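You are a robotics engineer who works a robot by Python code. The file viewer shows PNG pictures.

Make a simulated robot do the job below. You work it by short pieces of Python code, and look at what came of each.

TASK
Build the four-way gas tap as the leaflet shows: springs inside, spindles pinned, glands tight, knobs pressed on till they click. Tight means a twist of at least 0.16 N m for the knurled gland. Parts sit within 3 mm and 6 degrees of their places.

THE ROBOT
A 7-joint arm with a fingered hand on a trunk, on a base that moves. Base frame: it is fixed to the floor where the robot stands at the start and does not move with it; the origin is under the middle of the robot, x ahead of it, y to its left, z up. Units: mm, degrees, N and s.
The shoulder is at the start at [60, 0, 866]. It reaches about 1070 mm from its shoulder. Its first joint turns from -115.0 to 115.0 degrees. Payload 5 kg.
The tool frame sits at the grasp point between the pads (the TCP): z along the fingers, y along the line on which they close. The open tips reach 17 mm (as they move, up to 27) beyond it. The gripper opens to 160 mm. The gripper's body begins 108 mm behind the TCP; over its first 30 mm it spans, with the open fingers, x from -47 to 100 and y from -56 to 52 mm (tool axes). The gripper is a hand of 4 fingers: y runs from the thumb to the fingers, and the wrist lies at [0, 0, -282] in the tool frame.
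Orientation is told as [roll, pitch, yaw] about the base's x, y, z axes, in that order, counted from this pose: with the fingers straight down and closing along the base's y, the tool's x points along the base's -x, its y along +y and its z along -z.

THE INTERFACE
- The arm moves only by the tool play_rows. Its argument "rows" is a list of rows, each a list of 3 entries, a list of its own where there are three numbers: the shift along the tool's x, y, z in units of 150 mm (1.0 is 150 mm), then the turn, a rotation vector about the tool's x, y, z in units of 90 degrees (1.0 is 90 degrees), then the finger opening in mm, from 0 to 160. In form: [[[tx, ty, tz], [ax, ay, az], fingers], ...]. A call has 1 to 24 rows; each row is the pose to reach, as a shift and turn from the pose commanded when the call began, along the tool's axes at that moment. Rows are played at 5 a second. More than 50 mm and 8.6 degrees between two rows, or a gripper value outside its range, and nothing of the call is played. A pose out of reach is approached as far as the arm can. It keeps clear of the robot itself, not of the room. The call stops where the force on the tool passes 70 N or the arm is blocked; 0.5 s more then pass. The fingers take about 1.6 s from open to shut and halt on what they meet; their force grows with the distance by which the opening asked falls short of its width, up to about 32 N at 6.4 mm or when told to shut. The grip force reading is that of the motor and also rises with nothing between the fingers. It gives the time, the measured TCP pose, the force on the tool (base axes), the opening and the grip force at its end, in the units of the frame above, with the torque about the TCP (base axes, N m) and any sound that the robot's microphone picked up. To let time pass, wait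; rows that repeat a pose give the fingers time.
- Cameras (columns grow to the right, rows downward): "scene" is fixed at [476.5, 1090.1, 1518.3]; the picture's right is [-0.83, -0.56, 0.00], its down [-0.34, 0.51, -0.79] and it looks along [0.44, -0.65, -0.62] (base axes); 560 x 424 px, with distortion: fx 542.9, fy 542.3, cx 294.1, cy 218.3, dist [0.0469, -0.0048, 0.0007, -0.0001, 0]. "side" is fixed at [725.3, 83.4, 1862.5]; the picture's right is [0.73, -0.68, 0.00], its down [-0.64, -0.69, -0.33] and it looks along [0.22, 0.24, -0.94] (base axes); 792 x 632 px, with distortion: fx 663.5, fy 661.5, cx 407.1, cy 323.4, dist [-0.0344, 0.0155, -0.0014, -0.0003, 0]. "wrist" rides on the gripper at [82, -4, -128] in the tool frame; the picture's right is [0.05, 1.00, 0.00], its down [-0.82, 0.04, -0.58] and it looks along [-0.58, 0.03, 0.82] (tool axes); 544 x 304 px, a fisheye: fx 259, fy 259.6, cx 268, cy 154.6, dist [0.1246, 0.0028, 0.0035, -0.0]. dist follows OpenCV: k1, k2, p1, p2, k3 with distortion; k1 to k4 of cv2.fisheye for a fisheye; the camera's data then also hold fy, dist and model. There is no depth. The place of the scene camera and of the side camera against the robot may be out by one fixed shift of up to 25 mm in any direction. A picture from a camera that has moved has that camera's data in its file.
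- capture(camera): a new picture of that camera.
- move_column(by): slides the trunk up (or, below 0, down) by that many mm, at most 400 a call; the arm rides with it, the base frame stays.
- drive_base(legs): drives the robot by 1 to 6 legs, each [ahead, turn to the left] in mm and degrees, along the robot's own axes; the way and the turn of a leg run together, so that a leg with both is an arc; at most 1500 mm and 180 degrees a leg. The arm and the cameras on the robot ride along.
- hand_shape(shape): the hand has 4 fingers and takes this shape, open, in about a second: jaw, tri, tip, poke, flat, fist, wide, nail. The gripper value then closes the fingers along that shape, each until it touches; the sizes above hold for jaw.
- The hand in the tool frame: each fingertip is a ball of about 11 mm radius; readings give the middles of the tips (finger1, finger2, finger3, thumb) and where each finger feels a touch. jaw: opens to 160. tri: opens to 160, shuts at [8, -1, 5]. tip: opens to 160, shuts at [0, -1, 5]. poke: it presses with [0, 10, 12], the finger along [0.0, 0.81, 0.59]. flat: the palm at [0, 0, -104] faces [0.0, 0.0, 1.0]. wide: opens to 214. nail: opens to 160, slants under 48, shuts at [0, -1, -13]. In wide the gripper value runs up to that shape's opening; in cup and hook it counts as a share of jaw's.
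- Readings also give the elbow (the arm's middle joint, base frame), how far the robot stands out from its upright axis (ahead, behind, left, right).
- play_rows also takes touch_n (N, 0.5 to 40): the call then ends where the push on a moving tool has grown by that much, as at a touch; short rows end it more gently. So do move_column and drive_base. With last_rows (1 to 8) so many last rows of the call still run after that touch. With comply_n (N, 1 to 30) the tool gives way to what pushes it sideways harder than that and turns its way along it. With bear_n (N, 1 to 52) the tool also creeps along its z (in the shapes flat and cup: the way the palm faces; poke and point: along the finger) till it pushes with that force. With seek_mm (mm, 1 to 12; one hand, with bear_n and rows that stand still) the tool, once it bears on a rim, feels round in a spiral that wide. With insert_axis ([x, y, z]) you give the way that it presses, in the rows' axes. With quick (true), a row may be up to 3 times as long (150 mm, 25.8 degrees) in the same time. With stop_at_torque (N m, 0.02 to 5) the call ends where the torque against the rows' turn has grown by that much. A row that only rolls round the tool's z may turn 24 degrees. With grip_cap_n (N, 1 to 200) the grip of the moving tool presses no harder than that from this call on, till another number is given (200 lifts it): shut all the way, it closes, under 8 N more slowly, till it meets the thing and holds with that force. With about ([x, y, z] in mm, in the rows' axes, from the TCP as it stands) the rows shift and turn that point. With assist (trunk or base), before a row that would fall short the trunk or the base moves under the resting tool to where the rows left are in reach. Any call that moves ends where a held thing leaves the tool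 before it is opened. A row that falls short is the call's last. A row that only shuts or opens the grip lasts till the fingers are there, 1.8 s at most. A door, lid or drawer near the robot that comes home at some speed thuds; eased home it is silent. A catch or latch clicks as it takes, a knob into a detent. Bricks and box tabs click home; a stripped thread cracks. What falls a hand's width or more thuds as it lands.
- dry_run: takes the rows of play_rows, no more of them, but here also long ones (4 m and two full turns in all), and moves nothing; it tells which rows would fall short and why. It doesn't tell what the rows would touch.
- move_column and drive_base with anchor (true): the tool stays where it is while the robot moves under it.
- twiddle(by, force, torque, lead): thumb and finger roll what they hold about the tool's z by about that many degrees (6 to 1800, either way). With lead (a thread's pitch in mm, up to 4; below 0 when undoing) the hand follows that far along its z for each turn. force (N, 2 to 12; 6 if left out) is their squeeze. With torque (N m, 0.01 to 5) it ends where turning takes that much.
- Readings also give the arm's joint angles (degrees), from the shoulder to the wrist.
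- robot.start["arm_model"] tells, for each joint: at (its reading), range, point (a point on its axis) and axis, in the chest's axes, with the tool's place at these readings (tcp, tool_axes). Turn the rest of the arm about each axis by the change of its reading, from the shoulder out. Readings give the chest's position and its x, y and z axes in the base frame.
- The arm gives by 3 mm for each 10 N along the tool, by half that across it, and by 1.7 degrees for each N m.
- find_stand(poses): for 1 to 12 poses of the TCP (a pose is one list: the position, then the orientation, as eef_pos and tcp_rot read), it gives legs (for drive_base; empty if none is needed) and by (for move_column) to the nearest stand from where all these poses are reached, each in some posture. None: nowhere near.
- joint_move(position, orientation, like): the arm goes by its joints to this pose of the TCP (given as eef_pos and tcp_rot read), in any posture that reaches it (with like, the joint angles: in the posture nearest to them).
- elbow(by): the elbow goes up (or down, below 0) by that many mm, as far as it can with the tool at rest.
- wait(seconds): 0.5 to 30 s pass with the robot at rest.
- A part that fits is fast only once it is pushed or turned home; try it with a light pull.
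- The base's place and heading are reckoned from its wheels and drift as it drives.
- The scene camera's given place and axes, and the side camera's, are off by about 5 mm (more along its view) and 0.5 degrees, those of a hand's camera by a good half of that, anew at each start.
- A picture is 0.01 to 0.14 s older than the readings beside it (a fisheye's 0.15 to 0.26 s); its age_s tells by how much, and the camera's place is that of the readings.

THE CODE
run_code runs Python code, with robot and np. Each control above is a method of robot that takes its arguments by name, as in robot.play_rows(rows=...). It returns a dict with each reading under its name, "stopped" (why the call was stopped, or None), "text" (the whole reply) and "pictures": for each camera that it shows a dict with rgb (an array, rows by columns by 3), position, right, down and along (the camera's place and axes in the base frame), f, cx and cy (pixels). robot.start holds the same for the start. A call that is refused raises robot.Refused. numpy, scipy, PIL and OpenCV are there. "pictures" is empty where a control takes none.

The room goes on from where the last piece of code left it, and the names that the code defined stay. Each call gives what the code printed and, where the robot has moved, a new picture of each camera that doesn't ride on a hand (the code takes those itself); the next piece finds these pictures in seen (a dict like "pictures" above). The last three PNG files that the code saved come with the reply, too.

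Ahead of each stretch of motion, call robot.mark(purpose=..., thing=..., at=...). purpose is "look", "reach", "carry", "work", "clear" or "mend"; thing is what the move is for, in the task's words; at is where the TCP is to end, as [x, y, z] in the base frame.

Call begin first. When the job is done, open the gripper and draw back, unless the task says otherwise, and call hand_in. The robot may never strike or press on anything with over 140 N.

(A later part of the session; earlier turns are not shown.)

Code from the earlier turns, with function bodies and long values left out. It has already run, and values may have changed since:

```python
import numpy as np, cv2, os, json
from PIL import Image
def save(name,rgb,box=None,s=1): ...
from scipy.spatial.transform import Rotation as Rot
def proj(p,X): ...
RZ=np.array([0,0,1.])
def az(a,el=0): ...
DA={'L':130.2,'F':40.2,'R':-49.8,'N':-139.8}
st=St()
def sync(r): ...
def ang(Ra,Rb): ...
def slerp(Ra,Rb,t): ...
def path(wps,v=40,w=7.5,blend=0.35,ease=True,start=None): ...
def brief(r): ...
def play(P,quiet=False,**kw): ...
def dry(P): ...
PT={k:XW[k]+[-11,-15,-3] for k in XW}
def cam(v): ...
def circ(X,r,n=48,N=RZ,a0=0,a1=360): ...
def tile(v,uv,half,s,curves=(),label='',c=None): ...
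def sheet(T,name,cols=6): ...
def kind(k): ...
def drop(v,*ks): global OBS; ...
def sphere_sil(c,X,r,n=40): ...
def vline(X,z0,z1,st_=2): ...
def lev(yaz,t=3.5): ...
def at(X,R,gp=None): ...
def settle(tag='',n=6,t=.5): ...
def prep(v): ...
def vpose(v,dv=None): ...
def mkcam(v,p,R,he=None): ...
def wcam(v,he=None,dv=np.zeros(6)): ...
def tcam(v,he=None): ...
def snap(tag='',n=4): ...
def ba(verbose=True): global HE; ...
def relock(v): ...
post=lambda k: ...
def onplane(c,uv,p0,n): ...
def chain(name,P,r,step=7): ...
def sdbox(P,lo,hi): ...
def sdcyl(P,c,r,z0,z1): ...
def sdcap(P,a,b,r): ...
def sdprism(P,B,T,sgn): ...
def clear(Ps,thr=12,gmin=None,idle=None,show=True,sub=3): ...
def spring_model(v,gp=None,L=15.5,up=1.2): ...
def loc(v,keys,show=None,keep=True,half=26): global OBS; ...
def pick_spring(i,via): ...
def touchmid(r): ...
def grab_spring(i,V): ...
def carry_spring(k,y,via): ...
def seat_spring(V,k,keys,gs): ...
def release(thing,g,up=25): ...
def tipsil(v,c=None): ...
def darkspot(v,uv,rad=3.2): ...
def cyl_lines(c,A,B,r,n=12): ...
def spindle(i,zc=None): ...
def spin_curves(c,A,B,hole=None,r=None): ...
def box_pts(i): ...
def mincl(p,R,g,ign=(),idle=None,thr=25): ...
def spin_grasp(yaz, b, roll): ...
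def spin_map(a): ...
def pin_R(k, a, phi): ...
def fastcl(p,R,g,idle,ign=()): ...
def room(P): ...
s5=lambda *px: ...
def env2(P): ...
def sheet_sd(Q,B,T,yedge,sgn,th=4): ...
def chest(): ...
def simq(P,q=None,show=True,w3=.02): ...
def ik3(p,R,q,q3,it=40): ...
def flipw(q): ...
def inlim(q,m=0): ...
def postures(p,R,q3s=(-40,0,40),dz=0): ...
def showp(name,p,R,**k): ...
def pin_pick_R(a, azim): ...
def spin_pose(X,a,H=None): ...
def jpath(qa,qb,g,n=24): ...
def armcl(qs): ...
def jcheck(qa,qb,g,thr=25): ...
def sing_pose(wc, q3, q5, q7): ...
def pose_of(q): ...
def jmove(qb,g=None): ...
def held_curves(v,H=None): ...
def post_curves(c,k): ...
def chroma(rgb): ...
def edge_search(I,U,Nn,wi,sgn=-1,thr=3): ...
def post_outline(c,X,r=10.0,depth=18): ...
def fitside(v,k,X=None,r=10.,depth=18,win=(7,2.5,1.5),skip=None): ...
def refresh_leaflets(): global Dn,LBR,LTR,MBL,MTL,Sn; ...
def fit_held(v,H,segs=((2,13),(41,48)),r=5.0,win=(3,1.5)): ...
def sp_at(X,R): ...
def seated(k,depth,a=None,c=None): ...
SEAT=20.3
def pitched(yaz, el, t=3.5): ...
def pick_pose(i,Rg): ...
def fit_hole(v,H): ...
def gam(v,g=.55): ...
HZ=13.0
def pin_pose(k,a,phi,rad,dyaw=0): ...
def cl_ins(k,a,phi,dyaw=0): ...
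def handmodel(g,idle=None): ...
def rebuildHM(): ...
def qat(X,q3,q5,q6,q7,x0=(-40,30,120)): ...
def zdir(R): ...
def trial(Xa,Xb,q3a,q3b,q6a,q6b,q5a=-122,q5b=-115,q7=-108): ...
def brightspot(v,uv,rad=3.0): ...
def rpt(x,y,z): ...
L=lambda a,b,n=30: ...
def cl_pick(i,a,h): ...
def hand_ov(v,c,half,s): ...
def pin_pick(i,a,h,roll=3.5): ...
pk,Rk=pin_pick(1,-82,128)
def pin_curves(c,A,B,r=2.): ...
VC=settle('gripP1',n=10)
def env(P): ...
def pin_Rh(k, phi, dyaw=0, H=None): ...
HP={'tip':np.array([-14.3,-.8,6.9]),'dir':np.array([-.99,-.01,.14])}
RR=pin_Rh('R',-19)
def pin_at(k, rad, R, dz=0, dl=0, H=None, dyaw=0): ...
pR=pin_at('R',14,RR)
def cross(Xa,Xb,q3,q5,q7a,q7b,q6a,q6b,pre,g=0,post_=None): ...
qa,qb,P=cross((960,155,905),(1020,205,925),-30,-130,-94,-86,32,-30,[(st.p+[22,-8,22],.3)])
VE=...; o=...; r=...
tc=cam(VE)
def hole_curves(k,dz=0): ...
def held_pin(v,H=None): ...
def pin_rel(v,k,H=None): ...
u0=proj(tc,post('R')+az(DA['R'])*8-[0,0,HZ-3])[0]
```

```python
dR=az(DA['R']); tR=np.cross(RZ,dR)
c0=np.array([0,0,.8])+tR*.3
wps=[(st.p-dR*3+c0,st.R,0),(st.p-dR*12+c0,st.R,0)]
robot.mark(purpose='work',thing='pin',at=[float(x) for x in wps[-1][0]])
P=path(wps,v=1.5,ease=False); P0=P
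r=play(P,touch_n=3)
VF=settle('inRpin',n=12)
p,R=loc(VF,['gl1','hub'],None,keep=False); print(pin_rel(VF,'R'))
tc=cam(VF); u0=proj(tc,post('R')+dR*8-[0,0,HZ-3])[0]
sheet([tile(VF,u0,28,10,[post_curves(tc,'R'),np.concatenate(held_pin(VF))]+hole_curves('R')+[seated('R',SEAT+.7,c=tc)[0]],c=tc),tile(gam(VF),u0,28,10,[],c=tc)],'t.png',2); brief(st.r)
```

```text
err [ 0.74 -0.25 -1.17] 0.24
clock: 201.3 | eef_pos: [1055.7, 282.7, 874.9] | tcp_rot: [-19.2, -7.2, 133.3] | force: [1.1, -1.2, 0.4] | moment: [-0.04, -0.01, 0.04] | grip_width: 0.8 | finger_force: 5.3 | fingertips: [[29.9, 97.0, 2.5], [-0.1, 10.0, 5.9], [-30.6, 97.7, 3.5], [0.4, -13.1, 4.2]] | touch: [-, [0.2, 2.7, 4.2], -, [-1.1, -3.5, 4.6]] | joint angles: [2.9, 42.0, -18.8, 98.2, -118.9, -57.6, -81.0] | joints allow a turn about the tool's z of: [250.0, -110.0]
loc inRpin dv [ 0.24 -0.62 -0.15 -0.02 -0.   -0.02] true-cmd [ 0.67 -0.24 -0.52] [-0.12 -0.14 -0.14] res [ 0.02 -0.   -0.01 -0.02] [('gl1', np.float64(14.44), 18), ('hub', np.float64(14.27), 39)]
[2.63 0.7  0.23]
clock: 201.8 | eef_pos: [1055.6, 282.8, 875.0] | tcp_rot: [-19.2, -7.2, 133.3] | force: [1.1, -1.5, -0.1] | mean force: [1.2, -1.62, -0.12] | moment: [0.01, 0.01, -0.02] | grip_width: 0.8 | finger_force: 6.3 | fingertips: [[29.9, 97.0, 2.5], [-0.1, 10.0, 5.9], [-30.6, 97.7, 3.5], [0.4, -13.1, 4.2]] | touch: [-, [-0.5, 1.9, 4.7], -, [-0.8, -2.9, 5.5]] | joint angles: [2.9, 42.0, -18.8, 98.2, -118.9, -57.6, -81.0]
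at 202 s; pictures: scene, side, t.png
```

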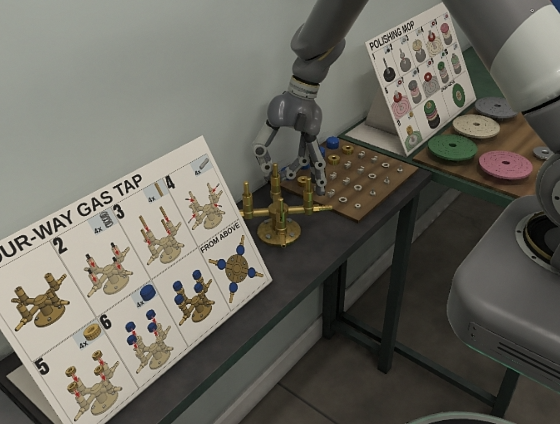

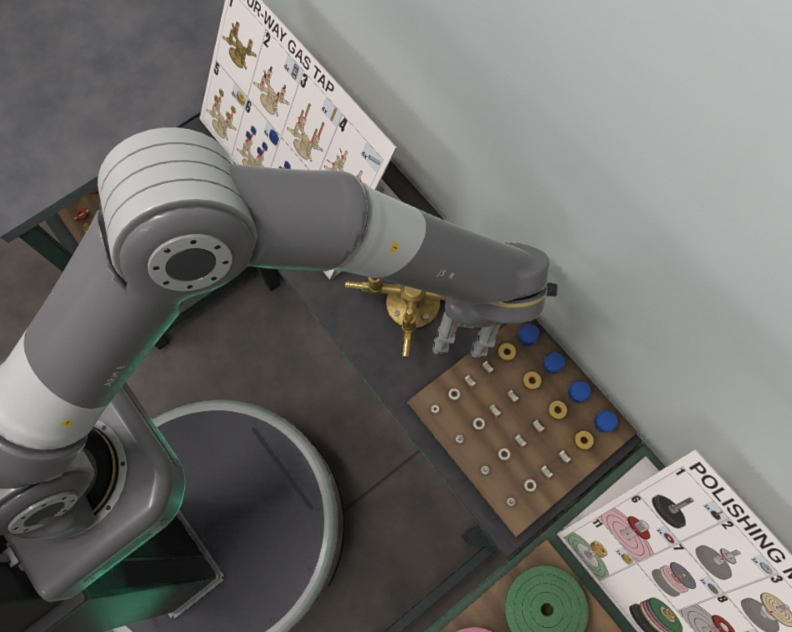

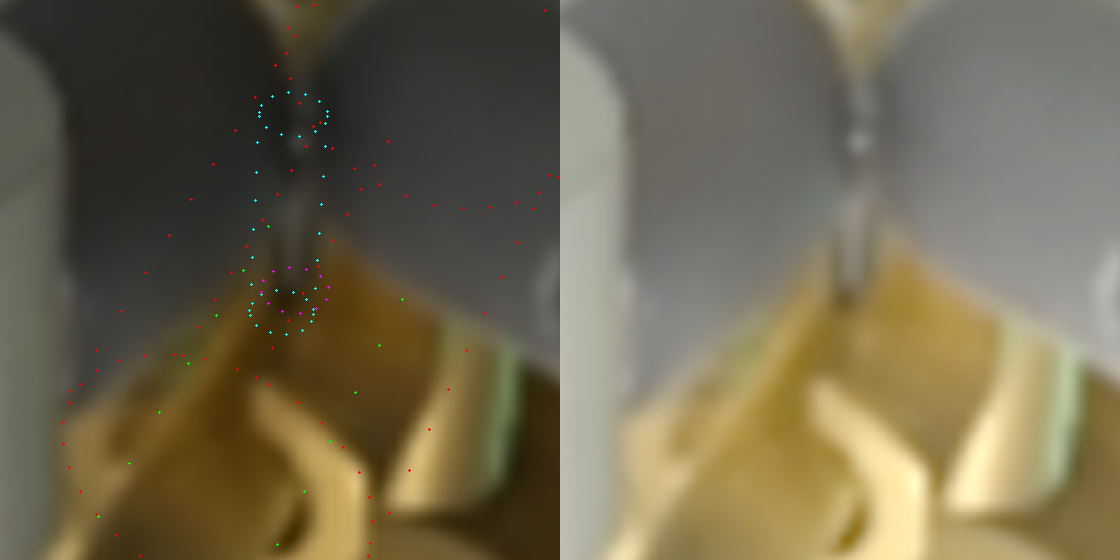

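```python
P=path([(st.p-dR*3.5,st.R,0)],v=1.2,ease=False)
r=play(P,touch_n=13)
VG=settle('inRpin2',n=12)
p,R=loc(VG,['gl1','hub'],None,keep=False); print(pin_rel(VG,'R'))
tt=tcam(VG); u0=proj(tt,[-8,-1,6])[0]
sheet([tile(gam(v),u0,22,11,[],v['tag'],c=tt) for v in(VE,VF,VG)],'t.png',3); brief(st.r)
```

```text
err [ 2.8  -2.53  0.23] 0.62
clock: 202.8 | eef_pos: [1055.5, 283.1, 876.3] | tcp_rot: [-19.3, -6.9, 133.1] | force: [6.2, -4.5, -0.9] | moment: [-0.07, -0.06, -0.05] | grip_width: 0.5 | finger_force: 11.8 | fingertips: [[30.0, 95.1, 4.2], [-0.1, 10.0, 5.9], [-29.9, 93.8, 4.9], [-0.2, -11.5, 4.1]] | touch: [-, [-2.1, 3.1, 8.9], -, [-2.2, -4.0, 4.8]] | joint angles: [2.7, 41.6, -18.9, 98.8, -118.9, -56.9, -81.4] | joints allow a turn about the tool's z of: [250.0, -110.0]
loc inRpin2 dv [-0.18 -0.27 -1.06 -0.01 -0.   -0.01] true-cmd [ 2.03 -2.68 -0.59] [-0.36 -0.29 -0.34] res [ 0.    0.02  0.02 -0.04] [('gl1', np.float64(14.55), 17), ('hub', np.float64(14.2), 41)]
[1.91 0.21 0.08]
clock: 203.3 | eef_pos: [1055.5, 283.1, 876.3] | tcp_rot: [-19.1, -6.9, 133.0] | force: [6.6, -6.3, -0.7] | mean force: [6.72, -5.81, -0.73] | moment: [-0.06, -0.07, -0.02] | grip_width: 0.5 | finger_force: 11.9 | fingertips: [[29.4, 94.1, 4.5], [-0.1, 10.0, 5.9], [-30.2, 94.7, 3.6], [-0.2, -11.5, 4.1]] | touch: [-, [-2.1, 3.7, 8.2], -, [-2.3, -4.6, 4.0]] | joint angles: [2.7, 41.6, -18.9, 98.8, -118.9, -56.9, -81.4]
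at 203 s; pictures: scene, side, t.png
```

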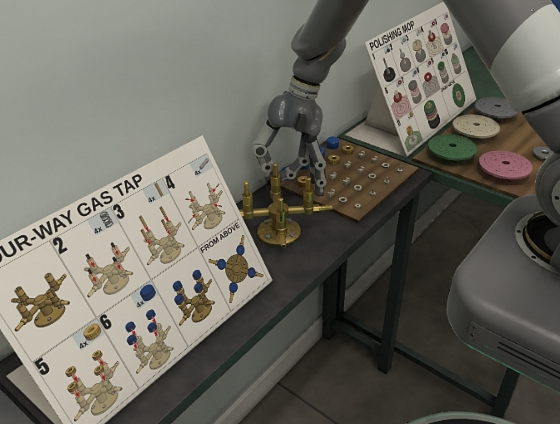

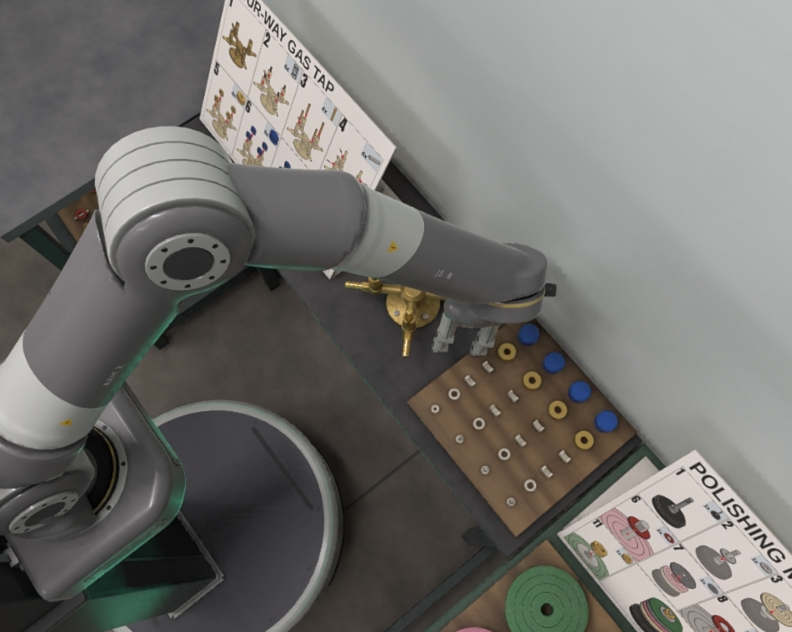

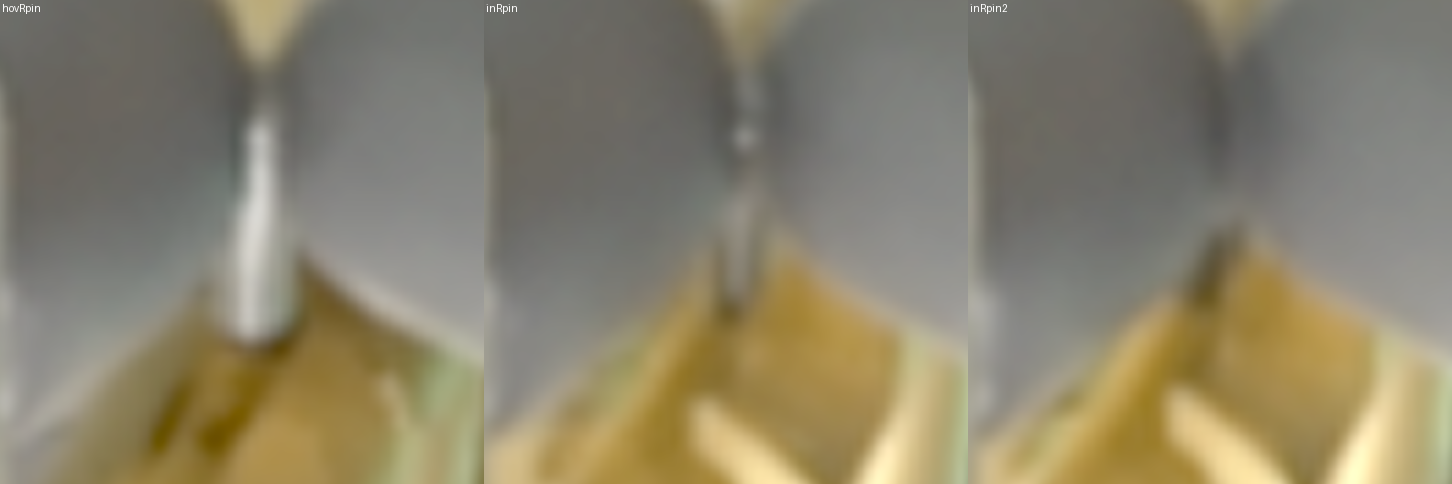

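```python
VG2=snap('inRpin2b',n=30)
def enh(v,uv,half,s,g=.6):
    im=np.array(tile(v,uv,half,s,[],c=tt)).astype(float); lo,hi=np.percentile(im,1),np.percentile(im,99); return Image.fromarray((255*np.clip((im-lo)/(hi-lo),0,1)**g).astype(np.uint8))
u0=proj(tt,[-11,-1,6])[0]
sheet([enh(v,u0,16,15,.8) for v in(VE,VF,VG2)],'t.png',3)
u1=proj(tt,[-25,-6,-5])[0]
sheet([enh(v,u1,55,4.5,.7) for v in(VE,VF,VG2)],'l.png',3)
```

```text
at 203 s; pictures: t.png, l.png
```

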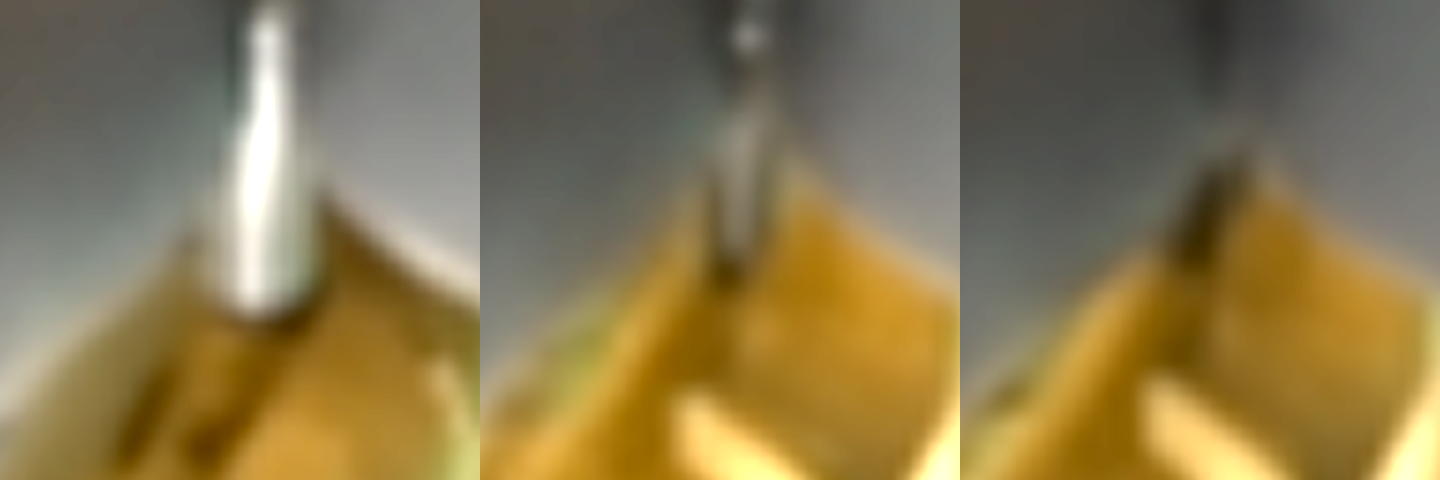

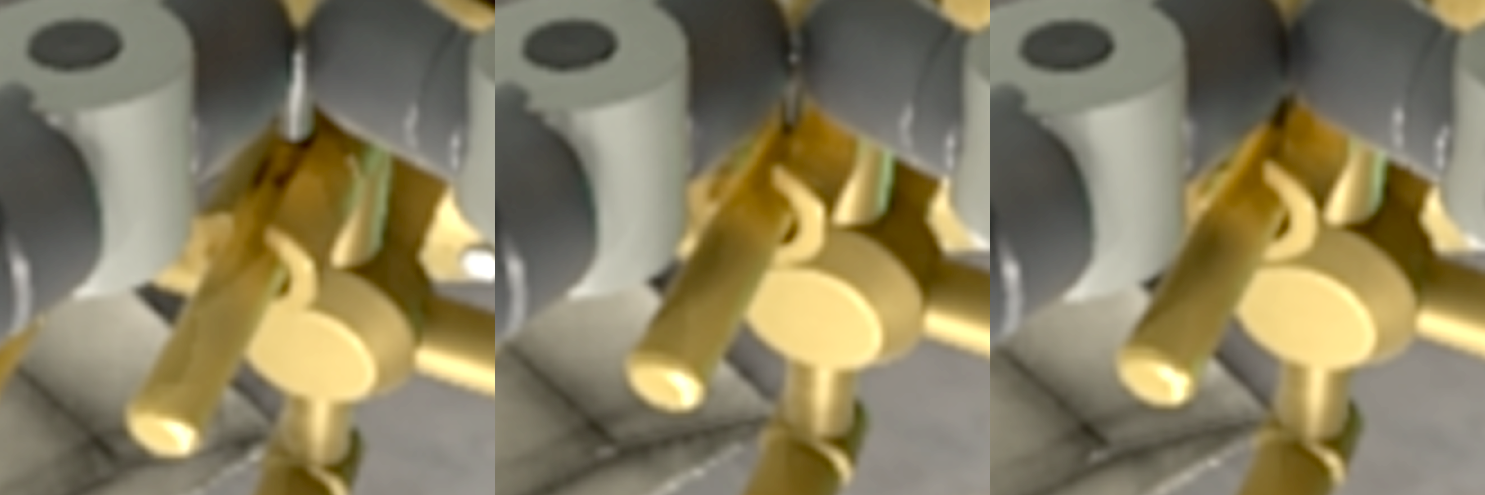

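```python
robot.mark(purpose='mend',thing='pin',at=[float(x) for x in st.p+dR*15])
P=path([(st.p+dR*4,st.R,0)],v=2,ease=False)
r=play(P,grip_cap_n=7)
VH=settle('backR1',n=12); brief(st.r)
u0=proj(tt,[-8,-1,6])[0]
sheet([tile(gam(v),u0,22,11,[],v['tag'],c=tt) for v in(VF,VG,VH)],'t.png',3)
```

```text
err [0.42 1.63 0.13] 0.16
clock: 204.2 | eef_pos: [1055.7, 284.2, 876.2] | tcp_rot: [-19.2, -7.3, 133.3] | force: [2.5, -0.4, -0.2] | moment: [0.0, 0.02, 0.0] | grip_width: 0.6 | finger_force: 2.8 | fingertips: [[29.4, 94.1, 4.5], [-0.1, 10.0, 5.9], [-30.2, 94.7, 3.6], [-0.2, -11.5, 4.1]] | touch: [-, [-0.7, 1.5, 6.1], -, [-1.2, -2.7, 4.0]] | joint angles: [2.9, 42.0, -18.9, 98.2, -118.9, -57.6, -81.0] | joints allow a turn about the tool's z of: [250.0, -110.0]
clock: 204.7 | eef_pos: [1055.6, 284.1, 876.1] | tcp_rot: [-19.2, -7.4, 133.3] | force: [1.6, 0.0, -0.9] | mean force: [1.25, -0.74, -0.06] | moment: [-0.01, 0.03, -0.04] | grip_width: 1.3 | finger_force: 3.1 | fingertips: [[29.9, 105.5, -1.4], [0.4, 11.2, 5.6], [-29.4, 105.0, -0.9], [0.8, -12.7, 4.3]] | touch: [-, [0.2, 1.9, 5.3], -, [-1.8, -3.0, 4.1]] | joint angles: [2.9, 42.0, -18.8, 98.2, -118.9, -57.6, -81.0]
at 205 s; pictures: scene, side, t.png
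```

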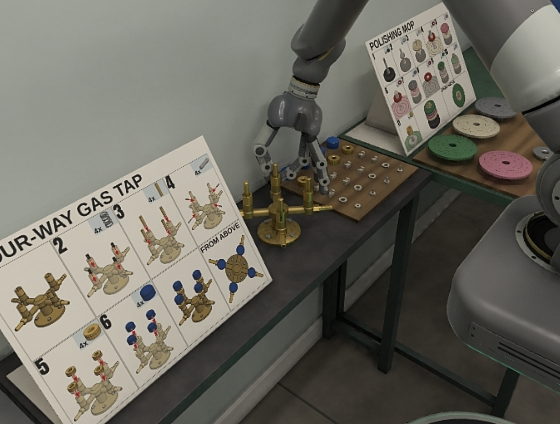

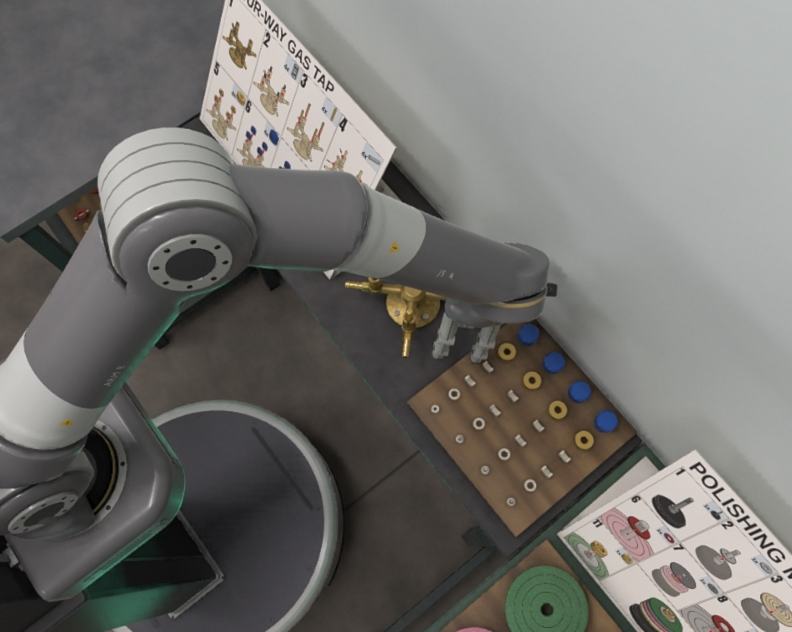

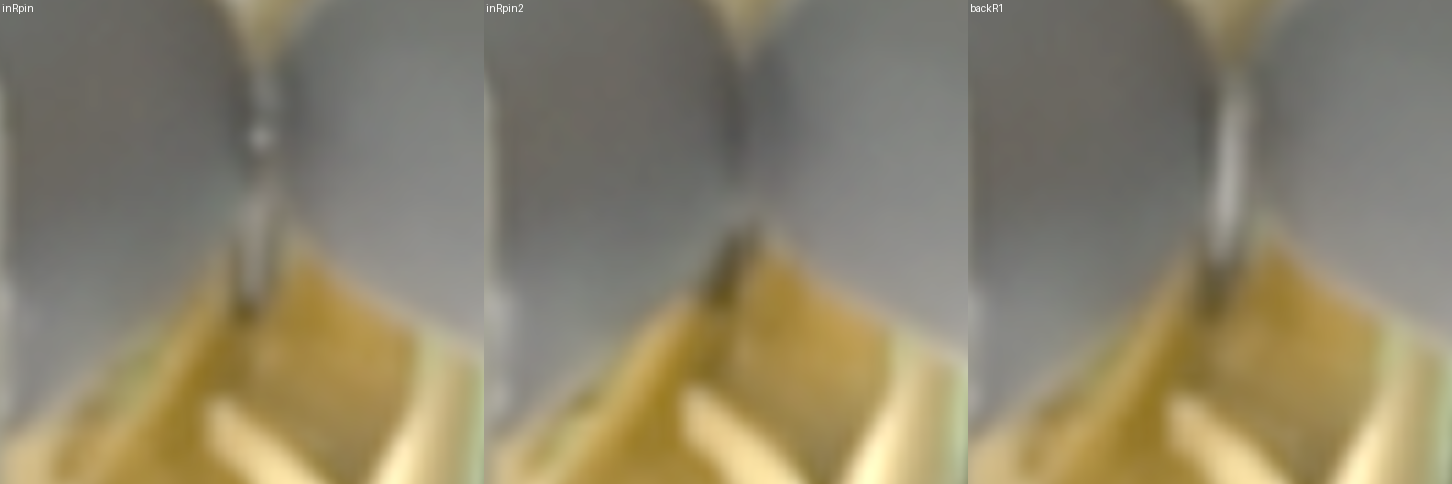

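```python
r=play([(st.p+dR*1.5,st.R,0),(st.p+dR*3,st.R,0)],grip_cap_n=12)
VI=settle('backR2',n=12); brief(st.r)
p,R=loc(VI,['gl1','hub'],None,keep=False); print(pin_rel(VI,'R'))
sheet([tile(gam(v),u0,22,11,[],v['tag'],c=tt) for v in(VE,VH,VI)],'t.png',3)
```

```text
err [-0.72  0.32 -0.47] 0.1
clock: 205.4 | eef_pos: [1056.5, 280.6, 875.6] | tcp_rot: [-19.2, -7.4, 133.3] | force: [0.1, 0.1, -0.7] | moment: [0.01, 0.0, 0.01] | grip_width: 1.3 | finger_force: 5.6 | fingertips: [[30.2, 102.1, 1.2], [0.5, 9.5, 6.2], [-30.3, 101.7, 1.0], [0.8, -12.7, 4.3]] | touch: [-, [0.3, 2.1, 4.5], -, [-0.4, -1.2, 5.3]] | joint angles: [3.1, 42.3, -18.9, 97.7, -118.9, -58.0, -80.8] | joints allow a turn about the tool's z of: [250.0, -110.0]
clock: 206.0 | eef_pos: [1056.4, 280.5, 875.6] | tcp_rot: [-19.2, -7.3, 133.3] | force: [0.7, 0.5, -0.6] | mean force: [-0.07, -0.16, -0.14] | moment: [-0.01, 0.01, -0.02] | grip_width: 1.3 | finger_force: 4.6 | fingertips: [[30.1, 98.1, 3.0], [0.5, 9.5, 6.2], [-30.3, 98.2, 2.8], [0.8, -12.7, 4.3]] | touch: [-, [0.1, 2.5, 5.2], -, [-0.6, -1.9, 4.6]] | joint angles: [3.1, 42.3, -18.9, 97.7, -118.9, -58.0, -80.8]
loc backR2 dv [ 0.92  0.24 -0.16 -0.01 -0.   -0.05] true-cmd [-0.23  0.16 -0.29] [-0.07 -0.13 -0.09] res [ 0.02  0.01 -0.05 -0.05] [('gl1', np.float64(14.45), 21), ('hub', np.float64(14.27), 41)]
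[5.24 0.25 0.48]
at 206 s; pictures: scene, side, t.png
```

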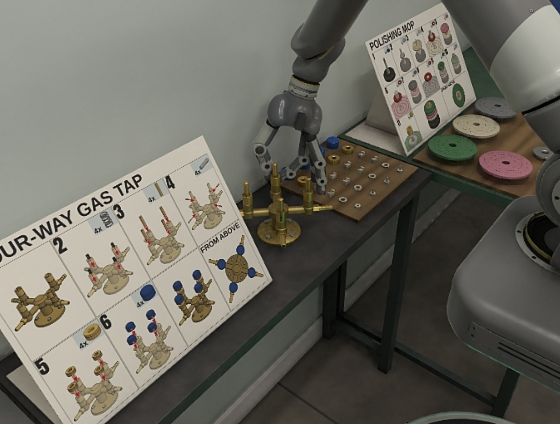

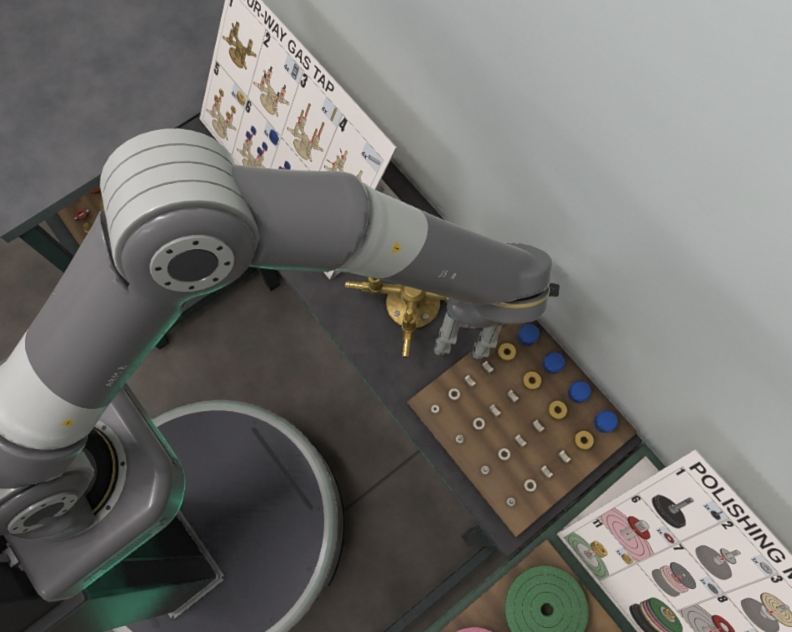

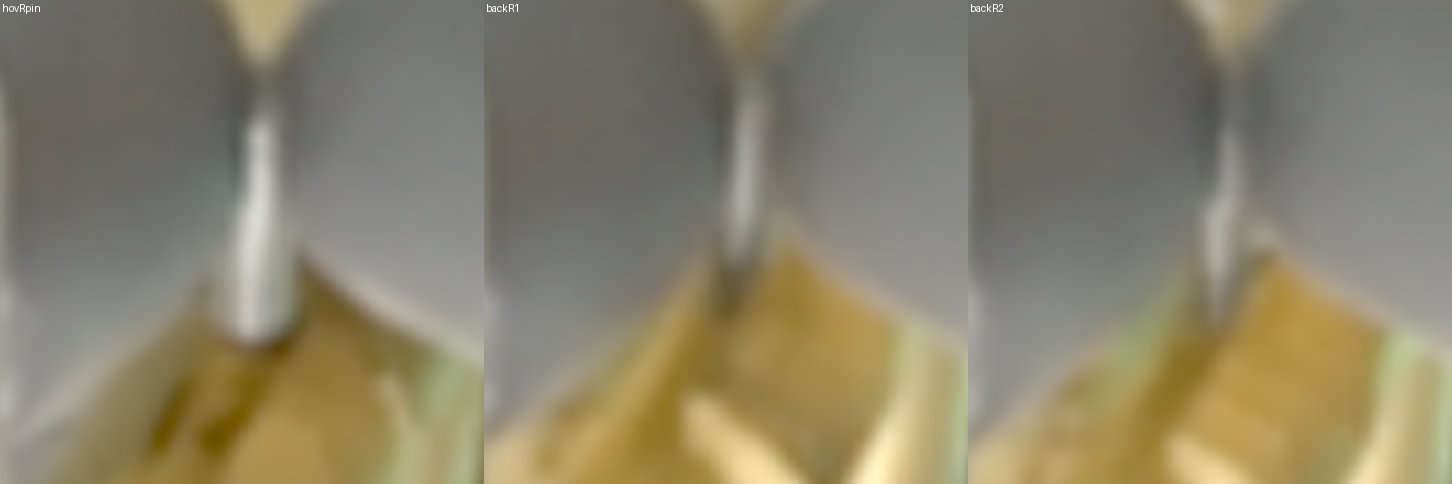

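```python
qB=qat((1020,205,925),-30,-130,-30,-86); qA=qat((960,155,905),-30,-130,32,-94)
pb,Rb=pose_of(qB)
P=[(st.p+dR*4,st.R,0),(st.p+dR*9,st.R,0)]
P+=path([(st.p+dR*9+az(265)*18+[0,0,10],slerp(st.R,Rb,.08),0),(pb,Rb,0)],v=26,start=P[-1])
o=clear(P,thr=16,gmin=3,idle=[90]); d=dry(P); print(d); assert 'every row' in d
robot.mark(purpose='mend',thing='pin',at=[float(x) for x in pk])
r=play(P)
o=jcheck(np.array(r['joint angles'],float),qA,3,thr=30)
if not r['stopped'] and (not o or o[0][1][0]>18):
    r=jmove(qA); st.g=0
    # pin upright over the cup
    t=HP['dir']/np.linalg.norm(HP['dir']); v=Rk@t; ax=np.cross(v,-RZ); Rk2=Rot.from_rotvec(ax).as_matrix()@Rk
    hv=PT['pinh1']+[0,0,2.2]-Rk2@HP['tip']
    P2=path([(np.array([880,158,852.]),slerp(st.R,Rk2,.85),0),(hv+az(200)*24+[0,0,6],Rk2,0),(hv,Rk2,0)],v=24)
    o=clear(P2,thr=12,gmin=3,idle=[90]); d=dry(P2); print(d,hv-pk)
```

```text
clear: tipF-postR 2.9@0, tipT-postR 3.1@0, thumb-postR 10.7@0, tipF-nozR 11.5@0, cam-wall 15.3@1
every row is in reach
fingertips at the last pose, as now bent (base frame): [[962.0, 122.0, 908.0], [1014.0, 199.0, 917.0], [929.0, 170.0, 893.0], [1031.0, 213.0, 924.0]]
err [ 0.06 -0.59  0.3 ] 0.32
clock: 208.1 | eef_pos: [1020.1, 204.4, 925.3] | tcp_rot: [-13.4, 14.2, 124.9] | force: [0.2, -0.4, 0.1] | moment: [-0.01, 0.01, 0.01] | grip_width: 1.5 | finger_force: 5.7 | fingertips: [[30.6, 96.6, 4.2], [0.5, 9.5, 6.2], [-29.9, 96.1, 3.8], [0.8, -12.7, 4.3]] | touch: [-, [0.1, 1.8, 5.0], -, [0.0, -2.5, 4.7]] | joint angles: [-8.1, 29.2, -30.5, 115.0, -128.5, -30.0, -87.5] | joints allow a turn about the tool's z of: [270.0, -110.0]
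clear: 
dev 26 sink 14 len 96 arm {} [[1018.0, 196.0, 904.0], [1006.0, 184.0, 893.0], [986.0, 169.0, 893.0]]
jmove err [-0.41  0.19 -0.32] 0.35
clock: 210.7 | eef_pos: [959.8, 155.1, 904.6] | tcp_rot: [-11.0, 49.3, 106.5] | force: [-0.4, 0.8, -0.5] | moment: [0.04, -0.04, -0.01] | grip_width: 0.9 | finger_force: 5.1 | fingertips: [[30.4, 95.5, 3.7], [0.5, 9.5, 6.2], [-30.1, 94.8, 4.4], [0.8, -12.7, 4.3]] | touch: [-, [0.3, 2.0, 4.8], -, [-0.1, -1.8, 5.4]] | joint angles: [-22.4, 34.6, -29.8, 133.8, -130.2, 32.5, -93.9]
clear: thumb-nozN 2.5@8, idle-table 3.5@8, tipT-cup1 6.4@8, tipF-cup1 6.8@8, thumb-board 10.2@8, tipT-board 11.0@8, tipF-board 11.5@8
every row is in reach
fingertips at the last pose, as now bent (base frame): [[831.0, 124.0, 842.0], [896.0, 177.0, 812.0], [825.0, 130.0, 783.0], [913.0, 193.0, 812.0]] [0.31 0.59 6.41]
at 211 s; pictures: scene, side
```

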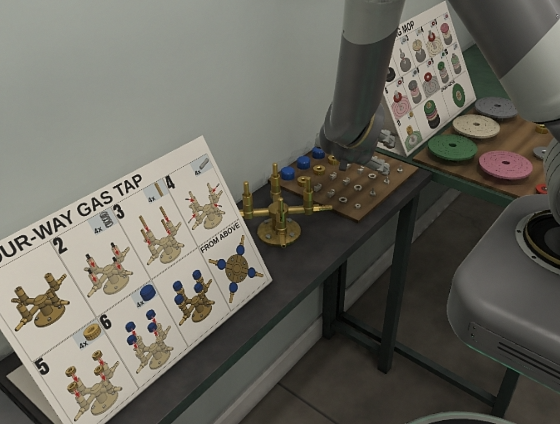

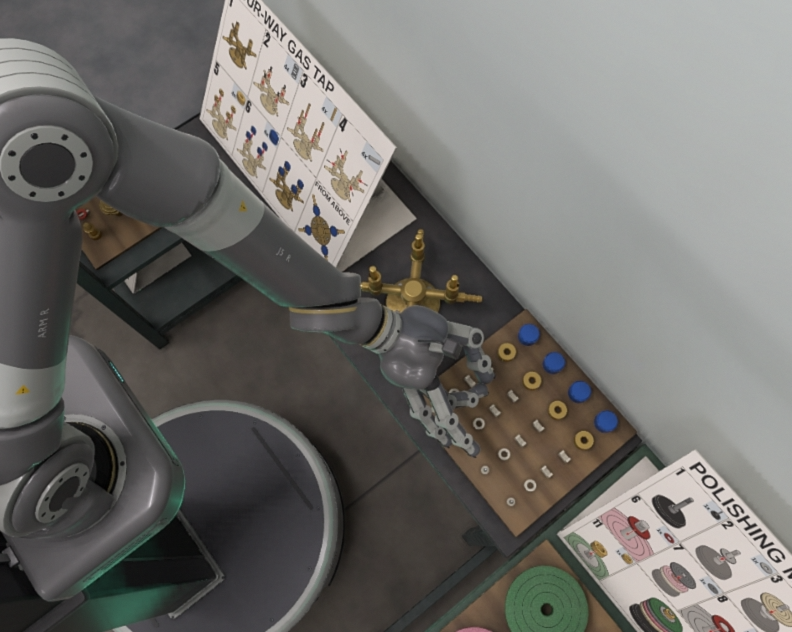

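```python
VJ=snap('mid',n=12)
Rk2=slerp(Rk,Rk2,.3); hv=PT['pinh1']+[0,0,2.2]-Rk2@HP['tip']
P2=path([(np.array([880,158,852.]),slerp(st.R,Rk2,.85),0),(hv+az(200)*24+[0,0,5],Rk2,0),(hv,Rk2,0)],v=24)
o=clear(P2,thr=12,gmin=3,idle=[90])
r=play(P2)
VK=settle('overCup',n=12)
p,R=loc(VK,['pinh1','pinh2','sph2','sph3'],'l.png',keep=False); print('tip-cup',p+R@HP['tip']-PT['pinh1'],R.T@(p+R@HP['tip']-PT['pinh1']-[0,0,2.2]))
tc=cam(VK); q=PT['pinh1']; A=HP['tip']; B=A-HP['dir']*16
sheet([tile(gam(VJ),u0,22,11,pin_curves(tt,A,B),c=tt),tile(gam(VK),proj(tc,q+[0,0,5])[0],22,11,[np.concatenate(held_pin(VK)),np.r_[circ(q,6.3,24),circ(q,2.7,14)]],c=tc),tile(gam(VK),proj(tc,q+[0,0,5])[0],22,11,[],c=tc)],'t.png',3)
```

```text
clear: thumb-nozN 3.6@8, idle-table 4.1@8, tipT-cup1 6.0@8, tipF-cup1 7.0@8, thumb-board 9.2@8, tipT-board 10.5@8, tipF-board 11.9@8
err [ 0.11 -0.03 -0.35] 0.22
clock: 212.8 | eef_pos: [900.8, 188.6, 812.0] | tcp_rot: [18.4, 81.6, 146.0] | force: [0.3, 0.8, 0.4] | moment: [0.0, 0.01, 0.0] | grip_width: 1.3 | finger_force: 5.3 | fingertips: [[29.9, 96.8, 3.1], [0.5, 9.5, 6.2], [-29.8, 97.5, 3.0], [0.8, -12.7, 4.3]] | touch: [-, [-0.1, 2.0, 5.1], -, [0.4, -2.1, 5.0]] | joint angles: [-36.0, 77.3, -20.7, 132.9, -138.5, 84.8, -82.8] | joints allow a turn about the tool's z of: [280.0, -120.0]
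loc overCup dv [-0.15 -0.2   0.21 -0.   -0.   -0.1 ] true-cmd [-0.41 -0.04 -0.57] [ 0.06  0.02 -0.32] res [-0.1  -0.08 -0.01  0.09  0.1   0.06  0.07 -0.06] [('pinh1', np.float64(6.24), 28), ('pinh2', np.float64(6.28), 45), ('sph2', np.float64(9.2), 48), ('sph3', np.float64(9.32), 48)]
tip-cup [-0.43 -0.04  1.63] [-0.62  0.34 -0.15]
at 213 s; pictures: scene, side, l.png, t.png
```

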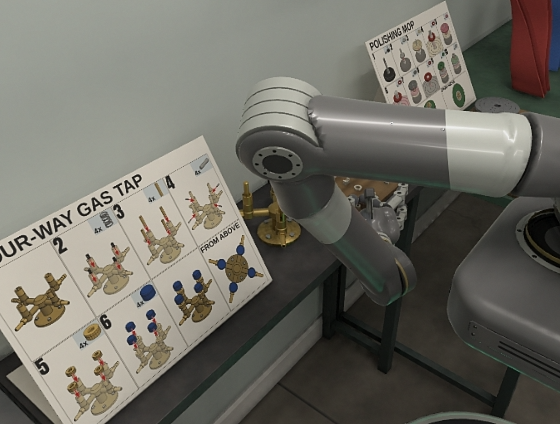

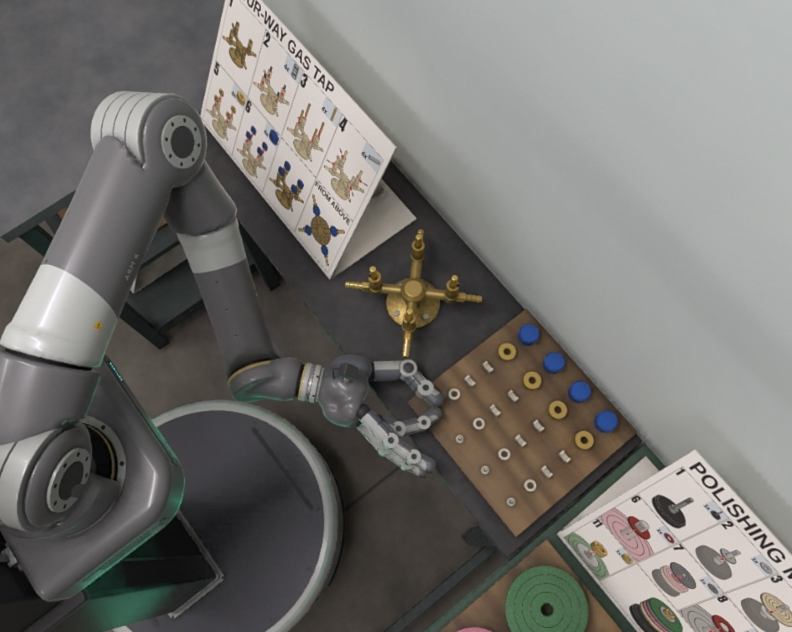

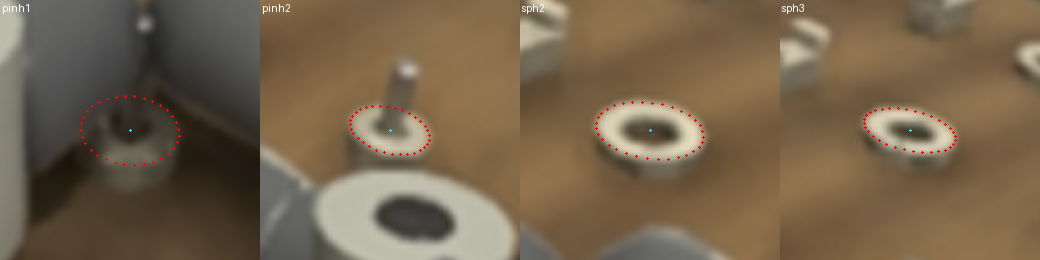

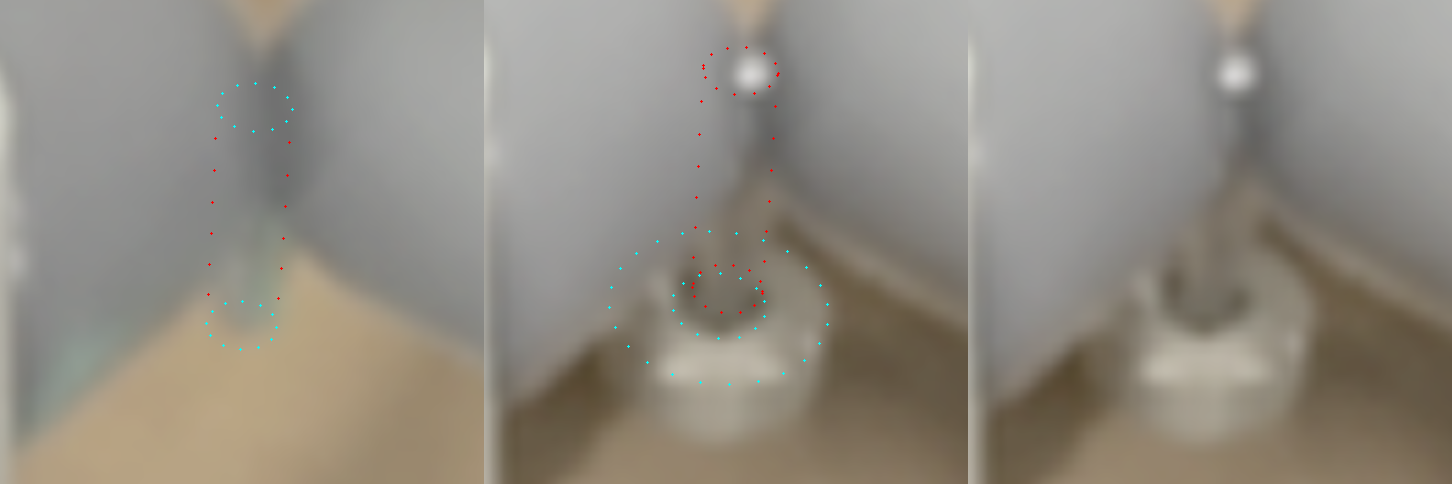

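```python
pg=st.p+[0,0,-5.0]+R@[0,-.3,-.3]*[1,1,0]
r=play(path([(pg,st.R,0)],v=1.7,ease=False),touch_n=3)
VL=settle('inCup',n=10)
p,R=loc(VL,['pinh2','sph2','sph3'],None,keep=False); print('tip-cup',p+R@HP['tip']-PT['pinh1'])
tc=cam(VL)
sheet([tile(gam(VL),proj(tc,q+[0,0,5])[0],22,11,[np.concatenate(held_pin(VL)),np.r_[circ(q,6.3,24),circ(q,2.7,14)]],c=tc),tile(gam(VL),proj(tc,q+[0,0,5])[0],22,11,[],c=tc),tile(gam(VC),proj(cam(VC),q+[0,0,5])[0],22,11,[],c=tc)],'t.png',3); brief(st.r)
```

```text
err [-0.94  0.15  0.75] 0.15
clock: 214.3 | eef_pos: [899.8, 189.2, 808.1] | tcp_rot: [17.9, 81.5, 145.6] | force: [-0.7, 0.4, 0.7] | moment: [0.0, 0.01, 0.0] | grip_width: 1.3 | finger_force: 5.4 | fingertips: [[29.9, 96.8, 3.1], [0.5, 9.5, 6.2], [-29.8, 97.5, 3.0], [0.8, -12.7, 4.3]] | touch: [-, [-0.5, 2.0, 5.5], -, [-0.4, -1.3, 5.2]] | joint angles: [-35.9, 77.9, -20.5, 132.4, -138.4, 84.8, -82.6] | joints allow a turn about the tool's z of: [280.0, -120.0]
loc inCup dv [ 0.4  -0.83  0.55  0.   -0.   -0.05] true-cmd [-0.84  0.04  0.06] [ 0.07  0.04 -0.15] res [-0.19 -0.07  0.07 -0.03  0.12  0.08] [('pinh2', np.float64(6.43), 45), ('sph2', np.float64(9.16), 48), ('sph3', np.float64(9.23), 48)]
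tip-cup [-0.8   0.47 -2.75]
clock: 214.8 | eef_pos: [899.8, 189.2, 808.2] | tcp_rot: [17.9, 81.5, 145.6] | force: [0.7, 0.0, -0.1] | mean force: [-0.22, 0.43, -0.18] | moment: [0.02, -0.03, 0.0] | grip_width: 1.3 | finger_force: 5.4 | fingertips: [[29.9, 96.8, 3.1], [0.5, 9.5, 6.2], [-29.8, 97.5, 3.0], [0.8, -12.7, 4.3]] | touch: [-, [-0.2, 1.6, 4.3], -, [0.1, -1.7, 5.5]] | joint angles: [-35.9, 77.9, -20.5, 132.4, -138.5, 84.8, -82.6]
at 215 s; pictures: scene, side, t.png
```

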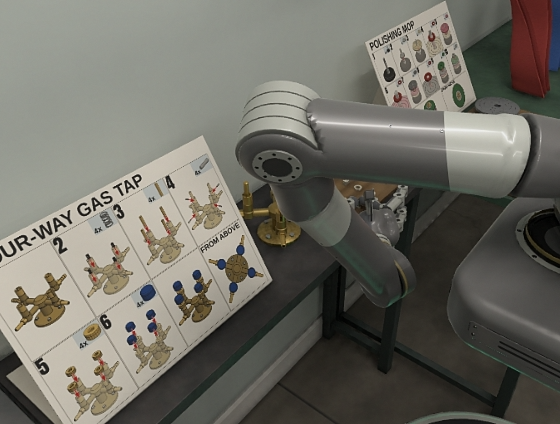

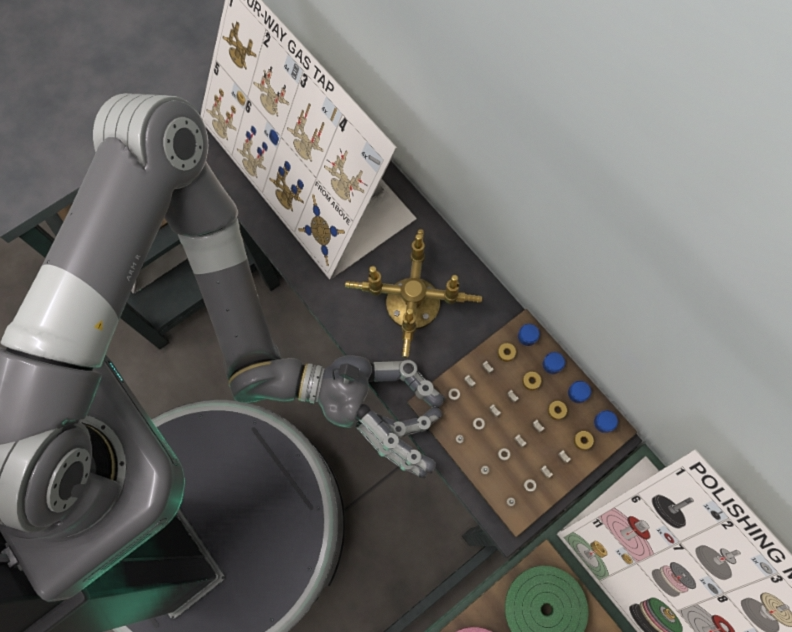

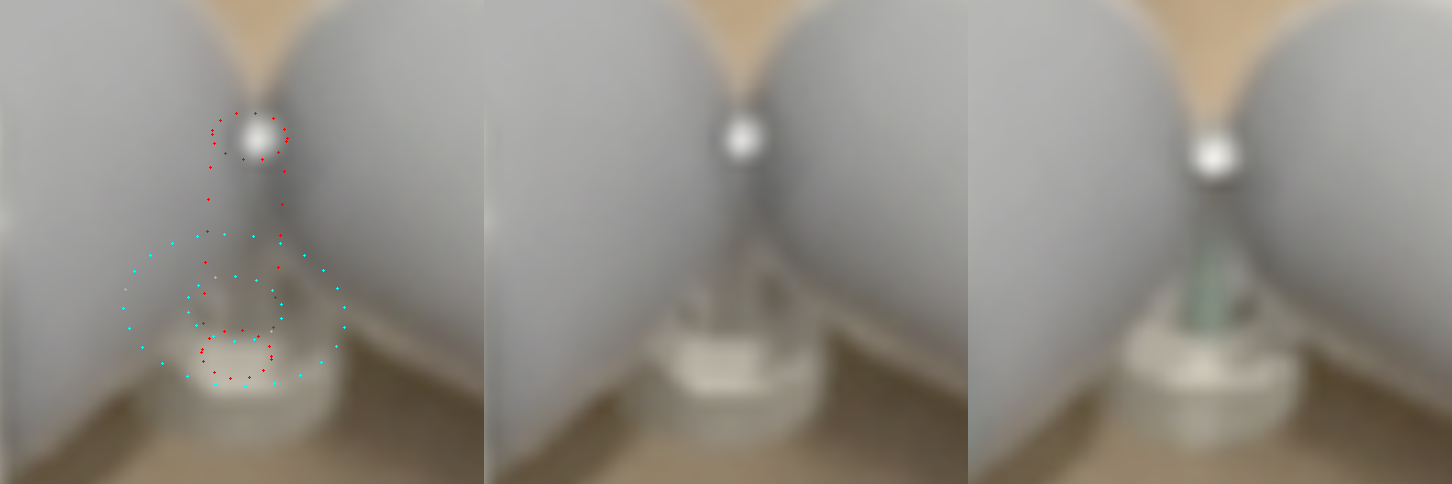

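```python
r=play([(st.p,st.R,9)])
e=PT['pinh1']+[0,0,13.0]-(p+R@np.array([0,-.5,4.9])); print(e)
r=play([(st.p+e,st.R,9),(st.p+e,st.R,9)],quiet=True)
VM=settle('reCup',n=10)
p,R=loc(VM,['pinh1','pinh2','sph2','sph3'],None,keep=False); print('pin top in tool',R.T@(q+[0,0,11.9]-p))
tc=cam(VM)
sheet([tile(gam(VM),proj(tc,q+[0,0,6])[0],22,11,pin_curves(tc,q,q+[0,0,11.9])+[circ(q,6.3,24)],c=tc),tile(gam(VM),proj(tc,q+[0,0,6])[0],22,11,[],c=tc)],'t.png',3); brief(st.r)
```

```text
err [-1.04  0.05  0.85] 0.33
clock: 216.1 | eef_pos: [899.7, 189.1, 808.2] | tcp_rot: [18.1, 81.5, 145.6] | force: [-0.5, -0.1, 1.2] | mean force: [-0.02, 0.19, 0.17] | moment: [0.02, 0.0, -0.02] | grip_width: 8.0 | finger_force: 0.0 | fingertips: [[29.9, 118.6, -10.5], [-0.9, 15.8, 5.6], [-29.8, 116.1, -8.5], [0.0, -16.9, 3.4]] | joint angles: [-35.9, 77.9, -20.5, 132.4, -138.4, 84.8, -82.6] | joints allow a turn about the tool's z of: [280.0, -120.0]
[ 0.5  -0.66  1.31]
loc reCup dv [ 0.   -1.01  0.71 -0.01 -0.01 -0.09] true-cmd [-0.49 -0.29 -0.31] [ 0.1   0.09 -0.26] res [-0.06 -0.13 -0.06  0.19  0.12  0.04  0.07 -0.12] [('pinh1', np.float64(6.32), 44), ('pinh2', np.float64(6.33), 45), ('sph2', np.float64(9.17), 48), ('sph3', np.float64(9.15), 48)]
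pin top in tool [-0.79 -0.47  4.54]
clock: 217.4 | eef_pos: [901.5, 189.0, 808.9] | tcp_rot: [18.0, 81.4, 145.7] | force: [-0.1, -0.6, -0.2] | mean force: [0.04, 0.33, -0.1] | moment: [-0.01, 0.01, 0.03] | grip_width: 7.6 | finger_force: 0.1 | fingertips: [[30.7, 125.8, -15.2], [-0.9, 15.8, 5.6], [-29.9, 124.6, -14.9], [0.0, -16.9, 3.4]] | joint angles: [-35.9, 77.8, -20.7, 132.5, -138.6, 84.7, -82.6]
at 217 s; pictures: scene, side, t.png
```

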